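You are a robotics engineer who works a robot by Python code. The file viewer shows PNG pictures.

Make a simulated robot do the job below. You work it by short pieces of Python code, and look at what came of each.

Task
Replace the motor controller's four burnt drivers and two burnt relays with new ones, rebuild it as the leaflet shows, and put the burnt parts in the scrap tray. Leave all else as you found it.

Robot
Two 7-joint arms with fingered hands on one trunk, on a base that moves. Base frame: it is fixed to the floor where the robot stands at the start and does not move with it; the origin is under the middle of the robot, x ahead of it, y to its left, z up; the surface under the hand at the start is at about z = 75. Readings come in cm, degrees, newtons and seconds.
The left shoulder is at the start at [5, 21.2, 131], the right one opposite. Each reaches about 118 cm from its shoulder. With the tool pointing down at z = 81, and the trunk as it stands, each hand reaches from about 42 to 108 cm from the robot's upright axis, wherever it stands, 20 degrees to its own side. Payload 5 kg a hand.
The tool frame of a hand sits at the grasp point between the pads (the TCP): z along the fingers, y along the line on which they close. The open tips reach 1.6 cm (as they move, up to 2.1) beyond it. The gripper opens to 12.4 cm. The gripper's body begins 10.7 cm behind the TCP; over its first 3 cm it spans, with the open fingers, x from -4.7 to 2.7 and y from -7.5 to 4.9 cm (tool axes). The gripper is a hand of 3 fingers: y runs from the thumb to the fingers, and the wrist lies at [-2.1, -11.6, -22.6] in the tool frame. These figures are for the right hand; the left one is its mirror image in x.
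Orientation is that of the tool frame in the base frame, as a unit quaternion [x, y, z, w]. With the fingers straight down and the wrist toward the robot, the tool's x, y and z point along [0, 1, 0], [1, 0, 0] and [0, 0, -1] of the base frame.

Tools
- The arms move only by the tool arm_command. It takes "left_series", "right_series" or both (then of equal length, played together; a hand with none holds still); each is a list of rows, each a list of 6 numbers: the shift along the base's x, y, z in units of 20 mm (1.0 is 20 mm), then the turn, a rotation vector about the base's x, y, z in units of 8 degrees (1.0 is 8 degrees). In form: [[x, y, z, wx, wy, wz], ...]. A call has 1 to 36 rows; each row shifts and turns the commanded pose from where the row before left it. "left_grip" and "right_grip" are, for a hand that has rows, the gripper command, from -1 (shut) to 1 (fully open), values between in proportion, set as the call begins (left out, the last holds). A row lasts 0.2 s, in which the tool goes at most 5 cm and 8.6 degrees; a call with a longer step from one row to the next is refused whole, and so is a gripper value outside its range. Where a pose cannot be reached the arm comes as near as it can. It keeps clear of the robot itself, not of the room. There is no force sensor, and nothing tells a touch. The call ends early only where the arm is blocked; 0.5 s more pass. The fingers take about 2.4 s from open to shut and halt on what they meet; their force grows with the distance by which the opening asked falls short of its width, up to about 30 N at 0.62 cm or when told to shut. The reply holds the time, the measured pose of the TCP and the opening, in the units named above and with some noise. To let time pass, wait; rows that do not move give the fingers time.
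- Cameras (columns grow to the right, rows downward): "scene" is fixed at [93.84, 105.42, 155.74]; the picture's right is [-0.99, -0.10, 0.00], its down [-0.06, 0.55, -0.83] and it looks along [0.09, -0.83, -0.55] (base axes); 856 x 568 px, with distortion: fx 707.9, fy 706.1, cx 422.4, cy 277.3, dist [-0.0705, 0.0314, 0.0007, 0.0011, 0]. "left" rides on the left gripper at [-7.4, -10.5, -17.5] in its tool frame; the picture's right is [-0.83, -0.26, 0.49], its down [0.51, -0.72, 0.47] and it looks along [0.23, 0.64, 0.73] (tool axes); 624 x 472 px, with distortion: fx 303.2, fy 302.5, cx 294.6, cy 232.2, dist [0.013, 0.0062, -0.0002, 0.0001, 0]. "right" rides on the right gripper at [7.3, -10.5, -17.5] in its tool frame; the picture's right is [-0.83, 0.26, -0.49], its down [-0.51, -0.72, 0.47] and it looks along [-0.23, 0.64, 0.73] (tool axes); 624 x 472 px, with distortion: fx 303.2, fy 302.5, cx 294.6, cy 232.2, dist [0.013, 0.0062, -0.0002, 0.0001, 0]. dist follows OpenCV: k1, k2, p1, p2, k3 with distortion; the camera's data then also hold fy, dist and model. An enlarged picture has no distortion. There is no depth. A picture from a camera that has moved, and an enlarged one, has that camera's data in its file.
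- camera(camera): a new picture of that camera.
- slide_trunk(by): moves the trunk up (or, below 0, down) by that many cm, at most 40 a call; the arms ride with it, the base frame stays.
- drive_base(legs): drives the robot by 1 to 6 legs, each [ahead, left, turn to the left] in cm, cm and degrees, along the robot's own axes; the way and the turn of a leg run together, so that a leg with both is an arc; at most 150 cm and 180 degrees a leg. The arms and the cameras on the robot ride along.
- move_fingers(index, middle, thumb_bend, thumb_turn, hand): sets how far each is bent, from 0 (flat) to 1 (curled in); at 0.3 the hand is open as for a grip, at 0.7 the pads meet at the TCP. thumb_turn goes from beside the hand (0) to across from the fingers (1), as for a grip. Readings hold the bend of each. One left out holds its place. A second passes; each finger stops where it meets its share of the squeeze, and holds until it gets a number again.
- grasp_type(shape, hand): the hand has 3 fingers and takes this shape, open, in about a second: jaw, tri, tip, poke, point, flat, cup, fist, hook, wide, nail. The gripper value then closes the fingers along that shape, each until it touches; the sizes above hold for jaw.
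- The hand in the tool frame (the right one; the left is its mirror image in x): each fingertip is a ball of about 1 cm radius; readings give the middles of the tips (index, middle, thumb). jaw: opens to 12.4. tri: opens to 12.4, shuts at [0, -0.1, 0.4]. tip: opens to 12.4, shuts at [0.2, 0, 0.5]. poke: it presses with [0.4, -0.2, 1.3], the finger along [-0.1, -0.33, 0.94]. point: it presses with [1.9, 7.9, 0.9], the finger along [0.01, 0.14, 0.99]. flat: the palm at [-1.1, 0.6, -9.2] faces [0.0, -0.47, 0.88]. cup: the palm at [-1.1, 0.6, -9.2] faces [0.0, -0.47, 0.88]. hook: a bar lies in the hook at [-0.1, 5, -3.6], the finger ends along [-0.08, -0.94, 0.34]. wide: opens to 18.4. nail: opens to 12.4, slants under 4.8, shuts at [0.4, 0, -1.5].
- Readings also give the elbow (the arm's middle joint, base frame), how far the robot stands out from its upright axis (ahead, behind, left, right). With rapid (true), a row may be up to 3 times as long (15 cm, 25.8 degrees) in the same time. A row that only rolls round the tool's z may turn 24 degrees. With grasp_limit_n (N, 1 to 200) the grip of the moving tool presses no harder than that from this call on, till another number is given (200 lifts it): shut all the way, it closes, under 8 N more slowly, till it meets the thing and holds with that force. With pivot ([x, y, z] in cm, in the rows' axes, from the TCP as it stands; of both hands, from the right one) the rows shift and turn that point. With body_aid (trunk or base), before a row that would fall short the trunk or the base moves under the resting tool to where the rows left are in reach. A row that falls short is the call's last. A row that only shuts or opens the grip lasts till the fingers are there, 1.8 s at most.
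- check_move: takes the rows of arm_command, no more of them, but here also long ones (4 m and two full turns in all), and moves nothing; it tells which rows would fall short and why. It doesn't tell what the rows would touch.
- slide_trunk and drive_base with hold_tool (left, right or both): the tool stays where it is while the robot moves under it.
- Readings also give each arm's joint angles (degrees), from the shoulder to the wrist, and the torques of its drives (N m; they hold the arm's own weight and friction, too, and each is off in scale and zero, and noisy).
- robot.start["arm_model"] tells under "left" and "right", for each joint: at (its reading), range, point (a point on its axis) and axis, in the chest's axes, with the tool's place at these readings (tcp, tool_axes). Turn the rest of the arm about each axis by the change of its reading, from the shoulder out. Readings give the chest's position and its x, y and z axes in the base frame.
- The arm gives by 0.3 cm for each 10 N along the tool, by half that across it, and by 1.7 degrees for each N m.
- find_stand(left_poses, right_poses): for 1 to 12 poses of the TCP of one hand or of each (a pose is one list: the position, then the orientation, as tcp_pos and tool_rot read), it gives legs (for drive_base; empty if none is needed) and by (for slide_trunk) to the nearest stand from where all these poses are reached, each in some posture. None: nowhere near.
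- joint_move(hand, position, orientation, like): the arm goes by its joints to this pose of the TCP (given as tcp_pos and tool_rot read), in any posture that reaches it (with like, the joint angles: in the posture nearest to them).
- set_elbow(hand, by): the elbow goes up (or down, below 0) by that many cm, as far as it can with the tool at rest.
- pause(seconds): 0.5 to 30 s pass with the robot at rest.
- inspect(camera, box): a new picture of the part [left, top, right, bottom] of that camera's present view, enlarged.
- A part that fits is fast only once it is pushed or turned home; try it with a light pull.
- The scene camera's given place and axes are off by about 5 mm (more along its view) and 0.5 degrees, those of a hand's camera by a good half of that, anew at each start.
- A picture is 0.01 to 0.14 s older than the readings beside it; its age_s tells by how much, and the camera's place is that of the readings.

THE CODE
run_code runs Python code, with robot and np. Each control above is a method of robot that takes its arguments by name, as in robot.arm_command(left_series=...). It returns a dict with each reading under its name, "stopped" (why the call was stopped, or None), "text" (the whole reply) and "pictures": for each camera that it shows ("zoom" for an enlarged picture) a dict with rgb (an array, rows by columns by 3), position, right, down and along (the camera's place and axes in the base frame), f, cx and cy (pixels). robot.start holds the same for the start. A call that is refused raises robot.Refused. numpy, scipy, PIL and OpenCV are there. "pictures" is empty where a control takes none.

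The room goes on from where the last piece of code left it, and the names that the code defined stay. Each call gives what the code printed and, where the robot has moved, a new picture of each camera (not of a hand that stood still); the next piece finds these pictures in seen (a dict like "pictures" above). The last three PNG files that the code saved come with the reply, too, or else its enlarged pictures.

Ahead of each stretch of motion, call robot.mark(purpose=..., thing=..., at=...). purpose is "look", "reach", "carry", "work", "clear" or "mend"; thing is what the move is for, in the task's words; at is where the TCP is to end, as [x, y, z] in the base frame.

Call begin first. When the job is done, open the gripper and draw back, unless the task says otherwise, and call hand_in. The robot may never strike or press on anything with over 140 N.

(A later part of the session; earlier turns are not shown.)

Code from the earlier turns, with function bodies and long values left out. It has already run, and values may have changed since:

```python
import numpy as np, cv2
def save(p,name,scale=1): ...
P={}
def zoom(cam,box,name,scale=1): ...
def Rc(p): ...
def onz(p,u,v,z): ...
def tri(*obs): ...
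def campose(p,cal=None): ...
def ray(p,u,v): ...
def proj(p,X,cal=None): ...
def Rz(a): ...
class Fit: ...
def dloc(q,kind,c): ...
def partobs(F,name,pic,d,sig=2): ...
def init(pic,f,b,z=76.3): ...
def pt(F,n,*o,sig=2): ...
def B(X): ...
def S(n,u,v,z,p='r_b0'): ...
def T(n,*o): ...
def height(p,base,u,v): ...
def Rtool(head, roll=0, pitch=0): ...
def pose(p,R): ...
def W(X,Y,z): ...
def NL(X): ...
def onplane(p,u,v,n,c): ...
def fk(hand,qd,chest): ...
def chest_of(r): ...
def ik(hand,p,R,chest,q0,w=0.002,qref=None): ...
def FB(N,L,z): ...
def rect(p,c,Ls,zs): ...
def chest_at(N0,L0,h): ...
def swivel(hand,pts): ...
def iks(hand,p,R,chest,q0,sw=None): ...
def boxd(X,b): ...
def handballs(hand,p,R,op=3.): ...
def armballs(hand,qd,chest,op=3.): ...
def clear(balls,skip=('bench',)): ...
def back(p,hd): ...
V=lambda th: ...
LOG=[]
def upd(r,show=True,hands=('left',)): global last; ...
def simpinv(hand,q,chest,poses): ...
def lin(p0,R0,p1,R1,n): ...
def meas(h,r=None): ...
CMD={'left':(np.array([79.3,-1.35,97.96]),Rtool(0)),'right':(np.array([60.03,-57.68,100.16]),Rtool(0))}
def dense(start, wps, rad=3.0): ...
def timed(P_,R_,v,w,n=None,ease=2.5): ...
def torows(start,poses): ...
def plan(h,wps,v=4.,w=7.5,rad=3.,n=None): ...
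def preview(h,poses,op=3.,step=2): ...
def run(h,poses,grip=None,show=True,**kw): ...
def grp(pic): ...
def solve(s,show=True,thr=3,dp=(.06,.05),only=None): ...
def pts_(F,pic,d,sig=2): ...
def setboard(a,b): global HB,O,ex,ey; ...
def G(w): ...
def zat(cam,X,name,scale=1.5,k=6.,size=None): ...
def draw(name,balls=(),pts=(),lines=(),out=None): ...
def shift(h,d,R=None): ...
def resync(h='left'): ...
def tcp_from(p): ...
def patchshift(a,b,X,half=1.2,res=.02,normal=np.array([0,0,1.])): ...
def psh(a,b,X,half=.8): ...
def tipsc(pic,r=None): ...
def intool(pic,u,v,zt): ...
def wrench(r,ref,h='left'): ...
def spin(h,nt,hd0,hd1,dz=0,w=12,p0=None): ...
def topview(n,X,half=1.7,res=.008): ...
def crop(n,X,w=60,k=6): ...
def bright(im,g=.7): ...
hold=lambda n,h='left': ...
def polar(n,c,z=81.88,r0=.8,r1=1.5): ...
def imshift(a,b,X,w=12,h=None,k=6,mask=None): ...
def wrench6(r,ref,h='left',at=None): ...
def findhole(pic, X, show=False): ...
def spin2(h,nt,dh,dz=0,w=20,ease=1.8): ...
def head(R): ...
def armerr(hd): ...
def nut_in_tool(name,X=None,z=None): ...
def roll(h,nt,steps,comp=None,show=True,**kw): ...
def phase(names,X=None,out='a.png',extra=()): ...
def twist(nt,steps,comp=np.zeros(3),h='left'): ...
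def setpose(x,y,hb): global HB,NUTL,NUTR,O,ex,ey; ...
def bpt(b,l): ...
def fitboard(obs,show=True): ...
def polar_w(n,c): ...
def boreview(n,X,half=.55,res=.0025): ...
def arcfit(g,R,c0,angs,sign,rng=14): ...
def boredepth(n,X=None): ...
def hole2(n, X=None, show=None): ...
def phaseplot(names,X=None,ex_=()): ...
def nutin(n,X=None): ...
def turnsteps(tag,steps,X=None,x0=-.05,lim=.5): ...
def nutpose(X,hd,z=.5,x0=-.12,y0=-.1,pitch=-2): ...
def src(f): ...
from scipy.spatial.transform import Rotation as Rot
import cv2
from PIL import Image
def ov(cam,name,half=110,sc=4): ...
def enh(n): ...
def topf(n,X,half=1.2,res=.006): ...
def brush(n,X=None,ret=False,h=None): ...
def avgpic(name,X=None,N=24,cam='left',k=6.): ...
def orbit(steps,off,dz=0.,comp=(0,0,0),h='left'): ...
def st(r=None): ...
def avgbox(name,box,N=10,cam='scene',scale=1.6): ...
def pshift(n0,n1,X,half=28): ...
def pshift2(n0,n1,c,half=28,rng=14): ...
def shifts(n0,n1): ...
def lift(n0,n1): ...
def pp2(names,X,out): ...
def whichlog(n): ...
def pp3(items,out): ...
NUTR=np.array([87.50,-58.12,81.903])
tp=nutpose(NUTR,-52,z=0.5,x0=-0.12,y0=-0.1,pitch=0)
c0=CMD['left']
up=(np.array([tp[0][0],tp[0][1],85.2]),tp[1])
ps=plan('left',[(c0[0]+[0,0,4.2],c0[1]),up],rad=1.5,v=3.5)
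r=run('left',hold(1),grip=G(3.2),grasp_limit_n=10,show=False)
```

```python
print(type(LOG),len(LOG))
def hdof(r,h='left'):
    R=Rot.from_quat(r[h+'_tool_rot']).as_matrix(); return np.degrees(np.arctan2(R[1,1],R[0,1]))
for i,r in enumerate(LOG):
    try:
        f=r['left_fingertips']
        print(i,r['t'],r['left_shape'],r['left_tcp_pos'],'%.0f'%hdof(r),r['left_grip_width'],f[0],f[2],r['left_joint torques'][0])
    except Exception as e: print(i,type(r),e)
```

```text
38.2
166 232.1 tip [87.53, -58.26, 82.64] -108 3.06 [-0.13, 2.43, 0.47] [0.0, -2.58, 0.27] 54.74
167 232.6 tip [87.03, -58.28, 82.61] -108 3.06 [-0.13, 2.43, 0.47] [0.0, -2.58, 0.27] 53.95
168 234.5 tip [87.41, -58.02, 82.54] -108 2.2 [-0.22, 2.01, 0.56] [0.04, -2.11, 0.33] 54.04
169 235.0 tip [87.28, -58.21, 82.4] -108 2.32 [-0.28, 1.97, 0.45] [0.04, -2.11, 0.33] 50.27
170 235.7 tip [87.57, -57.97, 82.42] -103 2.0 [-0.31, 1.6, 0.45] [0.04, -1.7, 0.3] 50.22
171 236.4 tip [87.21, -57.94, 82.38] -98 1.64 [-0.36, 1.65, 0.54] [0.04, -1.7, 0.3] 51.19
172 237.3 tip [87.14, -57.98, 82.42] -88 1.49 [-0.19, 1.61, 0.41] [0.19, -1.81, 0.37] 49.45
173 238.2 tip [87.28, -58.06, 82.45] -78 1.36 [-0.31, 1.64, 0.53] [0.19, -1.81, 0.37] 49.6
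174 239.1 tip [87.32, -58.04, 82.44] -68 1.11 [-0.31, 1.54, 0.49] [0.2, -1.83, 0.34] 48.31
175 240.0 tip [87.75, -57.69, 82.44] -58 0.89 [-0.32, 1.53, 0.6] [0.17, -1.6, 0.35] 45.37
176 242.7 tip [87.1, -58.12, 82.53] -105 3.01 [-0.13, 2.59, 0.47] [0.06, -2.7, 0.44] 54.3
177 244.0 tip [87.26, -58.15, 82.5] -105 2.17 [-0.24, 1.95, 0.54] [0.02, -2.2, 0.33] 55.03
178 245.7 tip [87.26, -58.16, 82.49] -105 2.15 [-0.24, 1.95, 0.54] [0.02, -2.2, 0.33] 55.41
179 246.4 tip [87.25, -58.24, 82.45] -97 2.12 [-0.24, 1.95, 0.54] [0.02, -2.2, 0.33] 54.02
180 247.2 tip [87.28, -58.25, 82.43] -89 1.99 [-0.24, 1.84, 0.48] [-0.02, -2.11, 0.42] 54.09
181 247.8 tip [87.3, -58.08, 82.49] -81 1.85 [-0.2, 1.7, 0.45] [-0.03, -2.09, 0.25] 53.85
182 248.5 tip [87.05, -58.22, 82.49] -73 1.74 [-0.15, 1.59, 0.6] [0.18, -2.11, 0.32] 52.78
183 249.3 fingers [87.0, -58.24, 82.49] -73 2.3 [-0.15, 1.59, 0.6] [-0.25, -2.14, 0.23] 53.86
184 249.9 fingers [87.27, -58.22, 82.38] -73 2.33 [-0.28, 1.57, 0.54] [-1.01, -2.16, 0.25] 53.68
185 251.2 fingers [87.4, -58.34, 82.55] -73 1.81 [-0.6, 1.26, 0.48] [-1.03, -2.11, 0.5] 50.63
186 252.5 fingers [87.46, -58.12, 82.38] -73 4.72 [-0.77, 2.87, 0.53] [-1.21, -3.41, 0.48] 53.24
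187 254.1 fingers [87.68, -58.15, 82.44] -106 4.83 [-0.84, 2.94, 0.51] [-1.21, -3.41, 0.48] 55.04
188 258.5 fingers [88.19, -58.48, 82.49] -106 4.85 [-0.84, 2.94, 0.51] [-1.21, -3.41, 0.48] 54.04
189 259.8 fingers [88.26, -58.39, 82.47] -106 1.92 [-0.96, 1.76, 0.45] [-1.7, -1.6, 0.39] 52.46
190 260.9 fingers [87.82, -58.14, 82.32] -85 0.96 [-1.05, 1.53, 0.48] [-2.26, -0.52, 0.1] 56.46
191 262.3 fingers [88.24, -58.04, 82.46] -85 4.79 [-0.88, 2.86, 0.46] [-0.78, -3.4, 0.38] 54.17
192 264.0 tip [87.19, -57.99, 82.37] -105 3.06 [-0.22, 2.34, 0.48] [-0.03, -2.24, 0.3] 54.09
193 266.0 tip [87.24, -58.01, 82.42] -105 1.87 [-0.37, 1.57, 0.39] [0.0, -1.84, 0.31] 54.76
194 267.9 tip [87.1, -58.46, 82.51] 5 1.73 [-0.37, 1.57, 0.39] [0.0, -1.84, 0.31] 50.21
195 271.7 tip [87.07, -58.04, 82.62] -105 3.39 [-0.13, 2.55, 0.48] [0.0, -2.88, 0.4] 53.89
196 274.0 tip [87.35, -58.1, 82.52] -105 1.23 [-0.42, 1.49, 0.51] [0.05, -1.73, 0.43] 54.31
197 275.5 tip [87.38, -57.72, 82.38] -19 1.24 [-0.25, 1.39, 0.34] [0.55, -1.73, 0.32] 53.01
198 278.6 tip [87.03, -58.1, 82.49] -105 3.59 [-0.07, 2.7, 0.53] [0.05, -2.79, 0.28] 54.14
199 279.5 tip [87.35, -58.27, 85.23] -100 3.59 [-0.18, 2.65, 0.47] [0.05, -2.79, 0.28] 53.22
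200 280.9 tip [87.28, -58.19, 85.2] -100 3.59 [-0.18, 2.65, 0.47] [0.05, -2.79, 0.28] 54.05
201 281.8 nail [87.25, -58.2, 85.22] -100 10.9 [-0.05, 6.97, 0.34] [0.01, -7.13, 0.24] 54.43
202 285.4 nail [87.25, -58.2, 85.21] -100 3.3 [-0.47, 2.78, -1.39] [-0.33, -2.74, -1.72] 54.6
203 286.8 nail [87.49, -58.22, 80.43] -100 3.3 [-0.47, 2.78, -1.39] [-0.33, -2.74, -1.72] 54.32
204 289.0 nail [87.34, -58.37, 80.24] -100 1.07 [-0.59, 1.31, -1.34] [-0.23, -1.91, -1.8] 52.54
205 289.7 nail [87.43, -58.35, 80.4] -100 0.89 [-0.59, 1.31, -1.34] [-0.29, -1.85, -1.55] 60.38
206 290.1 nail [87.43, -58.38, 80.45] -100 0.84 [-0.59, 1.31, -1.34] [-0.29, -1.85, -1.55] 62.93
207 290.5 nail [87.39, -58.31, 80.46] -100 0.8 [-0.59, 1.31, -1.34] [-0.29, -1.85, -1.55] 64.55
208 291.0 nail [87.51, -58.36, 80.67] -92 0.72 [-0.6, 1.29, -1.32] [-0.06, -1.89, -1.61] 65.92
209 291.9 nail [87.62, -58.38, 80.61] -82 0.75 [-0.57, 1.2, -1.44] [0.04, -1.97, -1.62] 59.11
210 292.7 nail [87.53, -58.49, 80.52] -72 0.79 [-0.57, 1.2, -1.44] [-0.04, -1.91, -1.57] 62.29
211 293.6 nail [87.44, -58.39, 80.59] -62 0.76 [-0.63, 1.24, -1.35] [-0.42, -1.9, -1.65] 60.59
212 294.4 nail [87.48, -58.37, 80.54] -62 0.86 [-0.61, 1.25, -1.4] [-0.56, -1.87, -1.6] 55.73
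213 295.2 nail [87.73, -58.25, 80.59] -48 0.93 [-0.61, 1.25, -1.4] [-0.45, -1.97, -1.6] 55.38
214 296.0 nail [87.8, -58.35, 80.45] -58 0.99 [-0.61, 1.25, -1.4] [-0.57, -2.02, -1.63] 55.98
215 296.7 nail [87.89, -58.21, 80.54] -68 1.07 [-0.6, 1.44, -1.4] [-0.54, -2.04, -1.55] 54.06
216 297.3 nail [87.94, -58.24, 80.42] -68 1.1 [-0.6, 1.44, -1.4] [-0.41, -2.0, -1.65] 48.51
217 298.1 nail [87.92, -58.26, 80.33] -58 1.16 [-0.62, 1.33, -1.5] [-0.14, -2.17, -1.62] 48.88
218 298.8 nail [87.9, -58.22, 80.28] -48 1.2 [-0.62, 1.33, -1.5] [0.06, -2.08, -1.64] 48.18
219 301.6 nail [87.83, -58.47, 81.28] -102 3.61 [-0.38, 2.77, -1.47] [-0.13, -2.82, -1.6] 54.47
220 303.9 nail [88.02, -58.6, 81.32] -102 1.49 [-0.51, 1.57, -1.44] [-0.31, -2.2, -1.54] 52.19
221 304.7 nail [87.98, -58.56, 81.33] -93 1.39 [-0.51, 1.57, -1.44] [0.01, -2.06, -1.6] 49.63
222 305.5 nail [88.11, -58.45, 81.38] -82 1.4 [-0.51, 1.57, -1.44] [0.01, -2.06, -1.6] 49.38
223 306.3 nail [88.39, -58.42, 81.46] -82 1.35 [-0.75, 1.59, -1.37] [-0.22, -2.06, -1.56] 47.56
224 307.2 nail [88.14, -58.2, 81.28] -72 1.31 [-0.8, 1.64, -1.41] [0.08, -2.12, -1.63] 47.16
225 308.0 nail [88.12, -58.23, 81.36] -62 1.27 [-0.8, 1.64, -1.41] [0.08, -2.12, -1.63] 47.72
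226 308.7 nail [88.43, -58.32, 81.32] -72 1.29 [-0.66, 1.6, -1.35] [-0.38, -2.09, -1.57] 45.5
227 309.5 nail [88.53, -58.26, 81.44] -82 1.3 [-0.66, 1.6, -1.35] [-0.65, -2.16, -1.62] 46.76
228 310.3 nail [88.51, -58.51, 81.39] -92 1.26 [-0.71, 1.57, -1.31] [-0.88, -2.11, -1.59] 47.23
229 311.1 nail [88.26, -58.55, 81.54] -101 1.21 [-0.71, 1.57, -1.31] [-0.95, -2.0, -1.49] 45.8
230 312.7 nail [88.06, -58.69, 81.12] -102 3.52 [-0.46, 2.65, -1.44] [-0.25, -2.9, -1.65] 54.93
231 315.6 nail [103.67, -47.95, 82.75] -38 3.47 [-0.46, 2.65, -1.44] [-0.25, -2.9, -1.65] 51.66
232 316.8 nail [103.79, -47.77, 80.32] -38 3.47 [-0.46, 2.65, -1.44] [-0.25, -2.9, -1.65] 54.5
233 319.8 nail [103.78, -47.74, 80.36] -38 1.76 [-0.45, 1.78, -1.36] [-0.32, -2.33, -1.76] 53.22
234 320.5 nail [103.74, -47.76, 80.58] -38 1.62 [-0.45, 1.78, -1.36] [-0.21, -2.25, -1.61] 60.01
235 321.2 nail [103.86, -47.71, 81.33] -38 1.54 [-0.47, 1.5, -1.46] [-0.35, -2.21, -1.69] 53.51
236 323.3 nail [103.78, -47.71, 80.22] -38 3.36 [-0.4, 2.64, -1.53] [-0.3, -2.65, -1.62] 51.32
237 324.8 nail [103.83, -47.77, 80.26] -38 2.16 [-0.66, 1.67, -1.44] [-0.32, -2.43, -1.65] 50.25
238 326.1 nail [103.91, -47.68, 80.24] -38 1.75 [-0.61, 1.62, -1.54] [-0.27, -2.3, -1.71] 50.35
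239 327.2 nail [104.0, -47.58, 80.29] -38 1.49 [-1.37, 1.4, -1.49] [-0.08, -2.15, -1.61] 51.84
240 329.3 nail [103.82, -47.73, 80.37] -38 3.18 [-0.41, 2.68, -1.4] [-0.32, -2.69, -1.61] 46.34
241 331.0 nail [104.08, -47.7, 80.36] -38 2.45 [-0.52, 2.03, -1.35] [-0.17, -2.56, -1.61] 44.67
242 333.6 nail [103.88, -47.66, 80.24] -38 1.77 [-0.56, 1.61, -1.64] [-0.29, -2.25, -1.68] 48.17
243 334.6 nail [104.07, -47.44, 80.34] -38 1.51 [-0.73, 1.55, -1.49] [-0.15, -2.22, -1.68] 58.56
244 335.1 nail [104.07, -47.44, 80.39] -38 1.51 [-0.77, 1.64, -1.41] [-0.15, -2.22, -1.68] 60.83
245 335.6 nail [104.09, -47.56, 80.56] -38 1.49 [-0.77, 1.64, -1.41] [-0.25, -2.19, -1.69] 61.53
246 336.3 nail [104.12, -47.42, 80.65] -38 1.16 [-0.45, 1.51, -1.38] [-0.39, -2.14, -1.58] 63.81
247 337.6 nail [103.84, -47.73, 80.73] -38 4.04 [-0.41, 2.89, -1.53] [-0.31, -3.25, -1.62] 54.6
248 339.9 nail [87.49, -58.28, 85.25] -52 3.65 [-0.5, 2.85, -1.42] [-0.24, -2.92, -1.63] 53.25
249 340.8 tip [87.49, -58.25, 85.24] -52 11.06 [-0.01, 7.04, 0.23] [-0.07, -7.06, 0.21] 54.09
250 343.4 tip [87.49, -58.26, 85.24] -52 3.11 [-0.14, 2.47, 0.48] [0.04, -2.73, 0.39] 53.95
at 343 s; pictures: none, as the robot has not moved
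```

```python
for i,r in enumerate(LOG[:166]):
    f=r['left_fingertips']
    if r['left_tcp_pos'][2]<86: print(i,r['t'],r['left_shape'][:3],*r['left_tcp_pos'],'%.0f'%hdof(r),'w',r['left_grip_width'],'I',*f[0],'T',*f[2],round(r['left_joint torques'][0]))
```

```text
-0.03 -1.95 0.4 45
68 122.5 tri 87.47 -58.04 82.44 -33 w 0.94 I -1.33 1.36 0.52 T -0.03 -1.73 0.32 46
69 123.2 tri 87.59 -58.19 82.51 -28 w 1.0 I -1.15 1.39 0.48 T -0.03 -1.73 0.32 47
70 124.0 tri 87.5 -57.82 82.5 -23 w 0.69 I -1.3 1.42 0.47 T -0.03 -1.73 0.32 48
71 124.9 tri 87.48 -57.81 82.52 -18 w 0.9 I -1.3 1.42 0.47 T 0.08 -1.73 0.39 47
72 125.6 tri 87.53 -57.92 82.36 -13 w 0.73 I -1.3 1.42 0.47 T 0.21 -1.87 0.43 47
73 126.5 tri 87.48 -57.94 82.35 -8 w 1.03 I -1.17 1.46 0.54 T 0.13 -1.75 0.39 47
74 127.3 tri 87.39 -57.85 82.55 -3 w 0.68 I -1.26 1.5 0.5 T 0.26 -1.59 0.41 48
75 127.9 tri 87.54 -58.01 82.5 -8 w 0.84 I -1.26 1.5 0.5 T 0.06 -1.75 0.33 50
76 128.7 tri 87.59 -58.01 82.53 -13 w 0.98 I -1.26 1.5 0.5 T 0.15 -1.8 0.34 47
77 129.5 tri 87.57 -58.0 82.54 -18 w 0.79 I -1.21 1.44 0.45 T 0.15 -1.8 0.34 48
78 130.2 tri 87.67 -57.93 82.46 -23 w 0.94 I -1.34 1.54 0.56 T 0.15 -1.8 0.34 47
79 131.0 tri 87.63 -57.94 82.46 -28 w 0.85 I -1.2 1.49 0.52 T 0.15 -1.8 0.34 47
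80 131.8 tri 87.65 -57.97 82.48 -33 w 0.76 I -1.34 1.45 0.55 T -0.02 -1.73 0.41 45
81 132.6 tri 87.53 -57.97 82.45 -38 w 0.9 I -1.2 1.55 0.56 T 0.04 -1.79 0.37 48
82 133.3 tri 87.52 -57.99 82.45 -43 w 0.91 I -1.2 1.55 0.56 T 0.15 -1.75 0.38 47
83 134.1 tri 87.54 -58.01 82.43 -48 w 0.92 I -1.24 1.33 0.51 T 0.07 -1.79 0.36 49
84 134.8 tri 87.45 -57.94 82.45 -54 w 0.5 I -1.33 1.28 0.56 T -0.08 -1.47 0.47 51
85 135.5 tri 87.67 -57.91 82.4 -60 w 0.51 I -1.3 1.39 0.5 T 0.1 -1.67 0.39 49
86 136.2 tri 87.72 -57.92 82.44 -66 w 0.55 I -1.24 1.37 0.55 T 0.1 -1.67 0.39 48
87 136.7 tri 87.78 -58.0 82.59 -72 w 0.55 I -1.28 1.49 0.59 T 0.1 -1.67 0.39 46
88 137.2 tri 87.7 -58.16 82.44 -78 w 0.55 I -1.35 1.41 0.59 T 0.16 -1.83 0.38 46
89 137.8 tri 87.71 -58.18 82.44 -84 w 0.55 I -1.3 1.43 0.59 T 0.16 -1.83 0.38 47
90 138.5 tri 87.61 -58.15 82.45 -90 w 0.55 I -1.34 1.44 0.64 T 0.2 -1.87 0.44 46
91 139.2 tri 87.74 -58.13 82.49 -96 w 0.55 I -1.27 1.54 0.63 T 0.14 -1.68 0.42 48
92 139.8 tri 87.87 -58.17 82.36 -102 w 0.54 I -1.27 1.54 0.63 T 0.11 -1.71 0.35 50
93 140.4 tri 87.73 -58.09 82.42 -108 w 0.54 I -1.27 1.54 0.63 T 0.11 -1.71 0.35 51
94 141.0 tri 87.77 -58.07 82.41 -98 w 0.54 I -1.27 1.54 0.63 T 0.11 -1.71 0.35 49
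95 141.8 tri 87.91 -58.09 82.62 -85 w 0.55 I -1.27 1.54 0.63 T 0.28 -1.81 0.4 46
96 142.4 tri 87.63 -57.97 82.48 -69 w 0.55 I -1.3 1.37 0.6 T 0.08 -1.7 0.45 48
97 143.0 tri 87.49 -58.02 82.49 -50 w 0.55 I -1.3 1.37 0.6 T 0.08 -1.7 0.45 46
98 143.6 tri 87.45 -57.85 82.51 -28 w 0.61 I -1.3 1.37 0.6 T 0.12 -1.81 0.39 45
99 144.3 tri 87.39 -58.01 82.53 -3 w 0.62 I -1.3 1.37 0.6 T 0.09 -1.7 0.44 46
100 145.4 tri 87.28 -57.97 82.5 -3 w 0.62 I -1.37 1.35 0.58 T 0.02 -1.84 0.45 46
101 146.1 tri 87.45 -58.05 82.47 -3 w 0.56 I -1.33 1.35 0.56 T 0.17 -1.73 0.36 52
102 146.7 tri 87.51 -58.02 82.64 -3 w 0.54 I -1.33 1.35 0.56 T 0.17 -1.73 0.36 56
103 147.7 tri 87.44 -58.1 82.72 -3 w 0.53 I -1.33 1.35 0.56 T 0.17 -1.73 0.36 57
104 148.2 tri 87.44 -57.92 82.81 2 w 0.53 I -1.33 1.35 0.56 T 0.17 -1.73 0.36 55
105 148.9 tri 87.35 -58.03 82.9 7 w 0.56 I -1.3 1.27 0.59 T 0.12 -1.71 0.44 51
106 149.5 tri 87.34 -58.01 82.89 14 w 0.56 I -1.3 1.27 0.59 T 0.12 -1.71 0.44 50
107 150.1 tri 87.32 -58.01 82.93 21 w 0.56 I -1.3 1.27 0.59 T 0.12 -1.62 0.42 52
108 155.4 tri 87.82 -58.11 84.99 -105 w 3.57 I -1.23 2.87 0.48 T 0.09 -2.88 0.42 54
109 156.3 tip 87.83 -58.11 85.0 -105 w 11.12 I -0.13 7.04 0.32 T -0.02 -7.08 0.22 54
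110 160.9 tip 87.6 -58.16 82.27 -105 w 3.5 I -0.09 2.57 0.49 T -0.01 -2.83 0.37 53
111 162.7 tip 87.74 -58.0 82.46 -105 w 2.3 I -0.17 2.64 0.44 T 0.0 -1.63 0.41 49
112 164.0 tip 87.56 -57.99 82.48 -100 w 1.96 I -0.13 1.87 0.42 T 0.1 -1.46 0.29 49
113 164.9 tip 87.51 -57.97 82.47 -95 w 1.93 I -0.13 1.87 0.42 T 0.1 -1.46 0.29 49
114 165.6 tip 87.56 -57.99 82.49 -90 w 1.95 I -0.13 1.87 0.42 T 0.1 -1.46 0.29 49
115 166.4 tip 87.49 -58.0 82.36 -85 w 1.95 I -0.28 1.77 0.45 T 0.1 -1.46 0.29 50
116 167.0 tip 87.56 -57.95 82.39 -80 w 1.95 I -0.28 1.77 0.45 T 0.1 -1.46 0.29 50
117 167.7 tip 87.84 -57.99 82.3 -75 w 1.93 I -0.28 1.77 0.45 T 0.1 -1.46 0.29 48
118 168.9 tip 87.86 -57.61 82.38 -55 w 1.9 I -0.28 1.77 0.45 T 0.47 -1.42 0.22 50
119 170.0 tip 87.87 -57.67 82.29 -35 w 1.39 I -0.3 1.6 0.42 T 0.79 -1.16 0.18 51
120 173.1 tip 87.44 -57.86 82.44 22 w 3.34 I -0.18 2.58 0.54 T 0.0 -2.88 0.44 51
121 175.4 tip 87.44 -57.93 82.53 22 w 1.11 I -0.26 1.5 0.5 T -0.02 -1.66 0.41 52
122 176.5 tip 87.58 -58.06 82.54 2 w 1.15 I -0.26 1.5 0.5 T -0.02 -1.72 0.4 51
123 177.4 tip 87.71 -57.93 82.45 -18 w 1.15 I -0.26 1.5 0.5 T -0.02 -1.72 0.4 48
124 178.5 tip 87.61 -58.08 82.37 -38 w 1.18 I -0.26 1.5 0.5 T -0.02 -1.72 0.4 50
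125 179.7 tip 88.07 -57.93 82.46 -58 w 1.0 I -0.3 1.45 0.5 T 0.25 -1.71 0.3 48
126 180.8 tip 88.32 -58.08 82.5 -78 w 0.99 I -0.3 1.45 0.5 T 0.38 -1.36 0.24 47
127 182.8 tip 87.76 -58.25 82.4 -78 w 3.04 I -0.2 2.42 0.49 T -0.01 -2.76 0.29 53
128 184.9 tip 87.65 -58.14 82.42 -78 w 1.67 I -0.25 1.71 0.39 T 0.15 -1.45 0.25 51
129 185.6 tip 87.61 -58.12 82.46 -78 w 1.64 I -0.25 1.71 0.39 T 0.17 -1.5 0.24 55
130 186.3 tip 87.65 -58.01 82.6 -78 w 1.63 I -0.25 1.71 0.39 T 0.17 -1.5 0.24 58
131 187.0 tip 87.45 -58.16 83.24 -68 w 1.27 I -0.4 1.29 0.33 T 0.2 -0.88 0.16 49
132 187.8 tip 87.64 -58.07 83.19 -58 w 1.28 I -0.42 1.23 0.26 T 0.2 -0.88 0.16 49
133 188.6 tip 87.72 -57.97 83.31 -48 w 1.31 I -0.42 1.23 0.26 T 0.2 -0.88 0.16 47
134 189.3 tip 87.77 -57.96 83.33 -38 w 1.31 I -0.4 1.13 0.25 T 0.26 -0.96 0.21 48
135 190.1 tip 87.7 -57.95 83.36 -28 w 1.31 I -0.4 1.13 0.25 T 0.39 -0.99 0.19 48
136 190.8 tip 87.77 -58.05 83.33 -18 w 1.3 I -0.4 1.13 0.25 T 0.67 -0.87 0.15 49
137 193.6 tip 87.68 -58.28 82.3 -80 w 3.15 I -0.04 2.57 0.64 T -0.03 -2.71 0.36 54
138 195.5 tip 87.61 -57.93 82.5 -80 w 1.5 I -0.19 2.47 0.51 T 0.08 -1.6 0.45 48
139 196.5 tip 88.19 -57.65 82.4 -70 w 1.3 I -0.32 1.65 0.45 T 0.57 -0.86 0.27 49
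140 198.3 tip 87.23 -58.13 82.45 -72 w 2.85 I -0.18 2.55 0.45 T 0.02 -2.58 0.34 51
141 200.6 tip 86.89 -58.44 82.56 -72 w 0.61 I -0.41 1.07 0.58 T -0.31 -1.58 0.32 52
142 201.4 tip 86.76 -58.61 82.52 -67 w 0.57 I -0.35 0.87 0.47 T -0.43 -1.4 0.29 53
143 204.8 tip 87.87 -58.09 82.56 -105 w 3.0 I -0.2 2.43 0.57 T -0.01 -2.68 0.41 55
144 206.8 tip 87.64 -58.21 82.58 -105 w 1.52 I -0.34 1.6 0.48 T -0.02 -1.83 0.26 54
145 207.6 tip 87.51 -58.17 82.58 -95 w 1.41 I -0.34 1.6 0.48 T -0.02 -1.64 0.24 53
146 208.4 tip 87.49 -58.09 82.54 -85 w 1.49 I -0.34 1.6 0.48 T 0.12 -1.84 0.25 55
147 209.3 tip 87.73 -58.17 82.57 -75 w 1.4 I -0.26 1.59 0.47 T 0.12 -1.84 0.25 52
148 210.2 tip 87.63 -58.19 82.49 -65 w 1.38 I -0.25 1.49 0.46 T -0.02 -1.88 0.37 53
149 211.0 tip 87.62 -58.19 82.47 -55 w 1.29 I -0.35 1.45 0.47 T 0.18 -1.85 0.3 53
150 212.0 tip 87.39 -58.23 82.5 -45 w 1.37 I -0.36 1.53 0.55 T -0.16 -1.8 0.37 51
151 212.9 tip 87.67 -58.11 82.54 -35 w 1.31 I -0.36 1.53 0.55 T -0.12 -1.85 0.37 52
152 213.8 tip 87.75 -58.06 82.56 -25 w 1.2 I -0.27 1.57 0.59 T -0.01 -1.85 0.44 51
153 214.9 tip 87.7 -57.88 82.5 -15 w 1.11 I -0.35 1.35 0.5 T 0.22 -1.7 0.3 52
154 215.7 tip 87.61 -58.01 82.51 -5 w 1.12 I -0.35 1.35 0.5 T 0.44 -1.71 0.35 53
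155 216.6 tip 87.52 -58.15 82.49 5 w 1.05 I -0.3 1.61 0.46 T 0.27 -1.9 0.42 54
156 217.4 tip 87.71 -58.17 82.52 15 w 1.04 I -0.34 1.48 0.6 T 0.03 -1.99 0.38 51
157 222.5 tip 87.71 -58.27 82.41 -100 w 2.84 I -0.22 2.39 0.69 T -0.01 -2.59 0.31 54
158 224.6 tip 87.7 -58.31 82.45 -100 w 1.16 I -0.16 1.51 0.59 T 0.0 -1.95 0.3 53
159 225.5 tip 87.76 -58.26 82.43 -100 w 1.23 I -0.41 1.4 0.54 T -0.11 -1.8 0.32 52
160 226.2 tip 87.71 -58.23 82.42 -95 w 1.21 I -0.36 1.44 0.61 T 0.02 -1.83 0.32 53
161 226.8 tip 87.62 -58.29 82.4 -90 w 1.21 I -0.44 1.39 0.48 T 0.05 -1.83 0.36 52
162 227.6 tip 87.59 -58.32 82.42 -80 w 1.17 I -0.4 1.18 0.54 T 0.27 -1.72 0.35 54
163 228.3 tip 87.59 -58.35 82.39 -71 w 1.14 I -0.49 1.35 0.55 T 0.53 -1.73 0.22 52
164 228.9 tip 87.84 -58.17 82.48 -70 w 1.13 I -0.33 1.44 0.65 T 0.11 -1.82 0.34 48
165 229.6 tip 88.84 -58.0 82.5 -70 w 0.95 I -0.31 0.86 0.41 T 0.29 -0.4 -0.22 38
at 343 s; pictures: none, as the robot has not moved
```

```python
for i,r in enumerate(LOG[:68]):
    f=r['left_fingertips']
    if r['left_tcp_pos'][2]<86: print(i,r['t'],r['left_shape'][:3],*r['left_tcp_pos'],'%.0f'%hdof(r),'w',r['left_grip_width'],'I',*f[0],'M',*f[1],'T',*f[2],round(r['left_joint torques'][0]))
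print(robot.start['text'][:6000])
```

```text
5 13.0 tri 88.97 -58.42 82.38 -100 w 3.69 I -1.16 2.81 0.46 M 1.26 2.8 0.55 T -0.02 -2.98 0.38 50
6 25.2 tri 88.99 -58.36 82.53 -100 w 2.78 I -1.2 2.34 0.49 M 1.27 2.21 0.38 T -0.04 -2.08 0.34 52
7 26.8 tri 88.95 -58.26 82.63 -100 w 1.9 I -1.21 1.91 0.34 M 1.18 1.63 0.4 T 0.03 -1.74 0.29 54
8 29.2 tri 88.71 -58.15 82.55 -20 w 1.77 I -1.28 1.96 0.44 M 1.27 1.27 0.27 T -0.24 -1.83 0.28 52
9 30.7 tri 88.74 -58.13 83.39 -20 w 1.51 I -1.09 1.31 0.25 M 1.27 1.27 0.27 T -0.16 -0.84 0.09 50
10 33.1 tri 89.05 -58.45 82.39 -20 w 3.09 I -1.26 2.53 0.49 M 1.18 2.46 0.52 T -0.05 -2.64 0.26 49
11 34.6 tri 88.97 -58.21 82.5 -20 w 0.17 I -1.25 1.1 0.59 M 1.18 0.79 0.49 T -0.04 -1.82 0.44 41
12 35.7 tri 88.7 -58.5 82.88 -20 w 0.02 I -1.43 0.6 0.52 M 1.09 1.51 0.87 T 0.08 -0.72 0.11 45
13 39.1 tri 88.94 -58.32 85.09 -53 w 4.67 I -1.23 3.15 0.53 M 1.28 3.24 0.48 T 0.04 -3.42 0.25 49
14 40.0 nai 88.92 -58.34 85.06 -53 w 12.24 I -0.05 6.96 0.43 M 1.33 -0.45 -5.1 T 0.05 -7.27 0.17 50
15 42.3 nai 88.92 -58.34 85.05 -53 w 3.51 I -0.43 2.69 -1.42 M 1.32 -0.38 -5.73 T -0.25 -2.9 -1.53 50
16 44.0 nai 89.3 -58.34 80.32 -53 w 3.16 I -0.43 2.69 -1.42 M 1.32 -0.38 -5.73 T -0.29 -2.6 -1.6 47
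17 45.3 nai 89.33 -58.33 80.37 -53 w 1.38 I -0.6 1.42 -1.35 M 1.34 -0.47 -5.58 T -0.14 -2.15 -1.58 45
18 46.4 nai 89.4 -58.39 80.43 -53 w 0.97 I -0.6 1.3 -1.38 M 1.25 -0.32 -6.94 T -0.32 -1.82 -1.6 54
19 47.2 nai 89.3 -58.41 80.59 -53 w 0.89 I -0.53 1.37 -1.39 M 1.34 -0.28 -7.04 T -0.32 -1.82 -1.6 59
20 49.3 nai 89.49 -58.12 80.55 -31 w 0.98 I -0.63 1.11 -1.5 M 1.34 -0.28 -7.04 T -0.08 -1.92 -1.62 50
21 50.6 nai 89.63 -57.97 80.77 -31 w 0.78 I -0.63 1.19 -1.44 M 1.22 -0.19 -7.11 T -0.12 -1.87 -1.59 64
22 51.8 nai 89.48 -58.08 80.56 -31 w 0.88 I -0.63 1.19 -1.44 M 1.22 -0.19 -7.11 T -0.15 -1.88 -1.66 53
23 52.5 nai 89.56 -57.82 80.44 -31 w 0.85 I -0.82 1.09 -1.49 M 1.27 -0.29 -7.01 T -0.2 -1.81 -1.74 55
24 53.9 nai 89.48 -57.48 80.52 -8 w 0.41 I -0.78 1.02 -1.48 M 1.34 -0.19 -7.11 T 0.1 -1.72 -1.68 57
25 55.5 nai 89.21 -57.84 80.57 -9 w 3.87 I -0.35 2.9 -1.37 M 1.33 -0.38 -5.79 T -0.34 -3.01 -1.63 49
26 58.9 nai 88.94 -58.33 85.19 -95 w 3.85 I -0.5 2.8 -1.42 M 1.25 -0.38 -5.68 T -0.34 -3.0 -1.66 52
27 60.6 nai 89.02 -58.38 85.07 -95 w 3.85 I -0.5 2.8 -1.42 M 1.25 -0.38 -5.68 T -0.34 -3.0 -1.66 53
28 61.5 tri 88.98 -58.41 85.05 -95 w 11.68 I -1.21 6.85 0.51 M 1.39 6.61 0.59 T -0.17 -7.11 0.27 54
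29 66.0 tri 89.05 -58.43 82.58 -95 w 3.05 I -1.14 2.55 0.54 M 1.33 2.47 0.45 T 0.05 -2.6 0.3 55
30 67.7 tri 89.0 -58.47 82.57 -95 w 1.09 I -1.31 1.41 0.49 M 1.27 1.09 0.48 T -0.01 -2.05 0.4 52
31 69.8 tri 89.21 -57.89 83.11 17 w 0.39 I -1.2 0.57 0.33 M 1.33 0.4 0.26 T 0.92 -0.65 -0.08 44
32 71.1 tri 89.01 -58.57 82.5 17 w 3.18 I -1.2 2.53 0.43 M 1.21 2.53 0.41 T -0.07 -2.83 0.35 49
33 74.9 tri 89.32 -58.66 84.8 -88 w 3.05 I -1.25 2.5 0.53 M 1.21 2.66 0.47 T -0.1 -2.67 0.41 54
34 75.8 nai 89.31 -58.64 84.81 -88 w 12.38 I -0.16 7.0 0.4 M 1.28 -0.43 -5.35 T -0.03 -7.06 0.25 53
35 80.7 nai 89.29 -58.74 80.3 -88 w 3.1 I -0.31 2.55 -1.59 M 1.27 -0.4 -5.74 T -0.25 -2.6 -1.59 54
36 82.8 nai 89.39 -58.61 80.5 -88 w 0.96 I -0.44 1.31 -1.47 M 1.25 -0.46 -6.41 T -0.18 -2.02 -1.54 59
37 84.2 nai 89.64 -57.62 80.62 -21 w 0.52 I -0.67 1.07 -1.38 M 1.31 -0.31 -7.09 T 0.07 -1.85 -1.63 57
38 85.5 nai 89.76 -58.56 80.52 -88 w 0.15 I -0.67 0.84 -1.37 M 1.31 -0.31 -7.09 T -0.23 -1.48 -1.64 58
39 87.6 nai 89.3 -58.58 80.86 -88 w 4.71 I -0.36 3.23 -1.55 M 1.3 -0.44 -5.66 T -0.27 -3.41 -1.6 53
40 89.1 nai 89.42 -58.7 85.4 -88 w 4.69 I -0.36 3.23 -1.55 M 1.3 -0.44 -5.66 T -0.23 -3.31 -1.75 53
41 91.0 nai 87.76 -58.29 80.41 -88 w 3.25 I -0.38 2.71 -1.38 M 1.3 -0.44 -5.66 T -0.31 -2.67 -1.66 53
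42 92.9 nai 87.82 -58.29 80.4 -88 w 1.92 I -0.45 1.74 -1.55 M 1.25 -0.51 -6.85 T -0.34 -2.24 -1.65 53
43 93.6 nai 87.82 -58.3 80.41 -84 w 1.85 I -0.57 1.77 -1.43 M 1.26 -0.28 -7.13 T -0.16 -2.21 -1.73 54
44 94.2 nai 87.83 -58.28 80.44 -80 w 1.84 I -0.57 1.77 -1.43 M 1.26 -0.28 -7.13 T -0.16 -2.21 -1.73 54
45 94.7 nai 87.87 -58.25 80.45 -76 w 1.85 I -0.57 1.77 -1.43 M 1.26 -0.28 -7.13 T -0.16 -2.21 -1.73 53
46 95.2 nai 88.19 -58.17 80.4 -72 w 1.79 I -0.5 1.68 -1.44 M 1.26 -0.28 -7.13 T -0.16 -2.21 -1.73 51
47 98.5 nai 87.68 -58.15 84.98 -100 w 3.69 I -0.38 2.7 -1.38 M 1.17 -0.43 -5.59 T -0.34 -2.85 -1.56 54
48 99.4 tri 87.67 -58.18 85.0 -100 w 11.37 I -1.14 6.72 0.51 M 1.15 6.56 0.62 T -0.07 -7.06 0.31 54
49 104.4 tri 87.61 -57.95 82.43 -100 w 2.98 I -1.25 2.39 0.46 M 1.25 2.41 0.51 T 0.0 -2.48 0.27 54
50 105.3 tri 87.57 -58.21 82.31 -100 w 3.07 I -1.25 2.39 0.46 M 1.19 2.42 0.42 T 0.0 -2.48 0.27 48
51 108.1 tri 87.64 -58.01 82.36 -100 w 0.79 I -1.35 1.39 0.67 M 1.29 1.34 0.44 T 0.0 -1.88 0.39 48
52 108.8 tri 87.69 -57.76 82.59 -95 w 0.32 I -1.42 1.41 0.7 M 1.26 0.96 0.42 T 0.06 -1.19 0.36 44
53 109.6 tri 87.71 -57.89 82.68 -90 w 0.28 I -1.31 1.25 0.64 M 1.25 0.74 0.35 T 0.36 -1.08 0.26 43
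54 110.3 tri 87.76 -57.91 82.66 -85 w 0.35 I -1.37 1.22 0.77 M 1.33 0.92 0.43 T 0.19 -1.38 0.3 42
55 111.0 tri 87.7 -57.87 82.64 -80 w 0.35 I -1.37 1.29 0.65 M 1.35 0.69 0.28 T 0.38 -1.07 0.22 41
56 111.7 tri 87.65 -58.01 82.65 -75 w 0.12 I -1.42 1.26 0.72 M 1.4 0.81 0.29 T 0.45 -1.11 0.14 42
57 112.3 tri 87.64 -57.98 82.65 -70 w 0.22 I -1.42 1.18 0.54 M 1.3 0.8 0.32 T 0.54 -1.13 0.2 42
58 113.0 tri 87.73 -57.95 82.63 -65 w 0.07 I -1.55 1.29 0.68 M 1.34 0.84 0.39 T 0.28 -1.41 0.43 41
59 113.8 tri 87.55 -57.83 82.73 -60 w 0.03 I -1.55 1.29 0.68 M 1.32 0.72 0.28 T 0.24 -1.19 0.27 42
60 115.4 tri 87.62 -57.96 82.95 -18 w 0.02 I -1.41 1.12 0.82 M 1.25 0.74 0.43 T 0.79 -0.56 0.03 36
61 116.7 tri 87.29 -57.9 82.47 -18 w 3.0 I -1.22 2.72 0.5 M 1.2 2.62 0.47 T 0.05 -2.89 0.38 49
62 118.0 tri 87.19 -58.01 82.41 -18 w 1.15 I -1.16 1.35 0.45 M 1.37 1.12 0.31 T -0.11 -1.2 0.21 51
63 118.7 tri 87.34 -57.9 82.48 -22 w 1.09 I -1.34 1.42 0.53 M 1.31 1.13 0.27 T -0.14 -1.53 0.3 48
64 119.4 tri 87.42 -58.07 82.44 -26 w 1.1 I -1.34 1.42 0.53 M 1.36 1.31 0.34 T -0.17 -1.87 0.43 46
65 120.2 tri 87.4 -58.09 82.48 -30 w 0.91 I -1.23 1.41 0.58 M 1.36 1.31 0.34 T -0.11 -1.69 0.33 48
66 121.0 tri 87.57 -58.06 82.38 -34 w 0.97 I -1.23 1.41 0.58 M 1.22 1.38 0.45 T -0.02 -1.78 0.42 46
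67 121.8 tri 87.58 -58.01 82.42 -38 w 0.86 I -1.27 1.48 0.49 M 1.22 1.38 0.45 T -0.03 -1.95 0.4 45
t: 0.0
left_tcp_pos: [79.17, -1.35, 97.95]
left_tool_rot: [0.707, 0.707, 0.0, 0.0]
left_grip_width: 12.36
left_shape: jaw
left_bend: [0.3, 0.3, 0.3, 0.97]
left_fingertips: [[-0.9, 7.07, 0.38], [1.63, 7.25, 0.51], [-0.01, -7.24, 0.17]]
left_joint angles: [68.8, 16.0, -46.2, 96.3, 19.6, -93.1, 46.1]
left_joint torques: [45.33, 0.62, 14.59, 11.04, -1.05, 0.04, -0.03]
left_elbow: [42.2, 31.94, 102.28]
right_tcp_pos: [60.04, -57.69, 100.18]
right_tool_rot: [0.707, 0.707, 0.0, 0.0]
right_grip_width: 12.39
right_shape: jaw
right_bend: [0.3, 0.3, 0.3, 0.97]
right_fingertips: [[0.93, 7.11, 0.36], [-1.53, 7.14, 0.54], [-0.08, -7.23, 0.22]]
right_joint angles: [-4.9, 79.4, 22.4, 110.1, 68.5, -55.3, 19.3]
right_joint torques: [19.74, 29.24, 23.78, 3.27, -0.06, 0.34, -0.47]
right_elbow: [4.83, -68.64, 123.1]
trunk travel left (down, up): [-49.8, 6.6]
robot x, y, heading: [0.17, 0.23, -0.2]
stands out: [88.9, 26.0, 40.7, 76.4]
chest position: [3.16, -0.03, 131.66]
chest axes: [[0.9403, 0.0, -0.3403], [0.0, 1.0, 0.0], [0.3403, 0.0, 0.9403]]
at 343 s; pictures: none, as the robot has not moved
```

```python
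p,R=meas('left')
tips=[p+R@np.array(t) for t in last['left_fingertips']]
print(np.round(tips,2))
avgpic('fs_r',p+[0,0,-1.5],16,'right',6.)
avgpic('fs_l',p+[0,0,-1.],12,'left',3.)
avgpic('fs_s',p+[0,0,-1.5],16,'scene',10.)
for n in ('fs_r','fs_l','fs_s'):
    im=bright(np.clip(P[n]['rgb'],0,255).astype(np.uint8),.6).copy()
    im=cv2.resize(im,None,fx=1.6,fy=1.6,interpolation=cv2.INTER_CUBIC)
    for t in (tips[0],tips[2]):
        for dz in (0,-1,-1.5,-2):
            u,v=proj(P[n],t+[0,0,dz])[0]*1.6; cv2.circle(im,(int(u),int(v)),3,(255,0,0) if dz==0 else (255,255,0),-1)
    Image.fromarray(im).save(n+'.png')
```

```text
[[ 88.91 -60.29  84.76]
 [ 88.28 -57.05  90.96]
 [ 85.83 -56.09  84.85]]
at 343 s; pictures: fs_r.png, fs_l.png, fs_s.png
```

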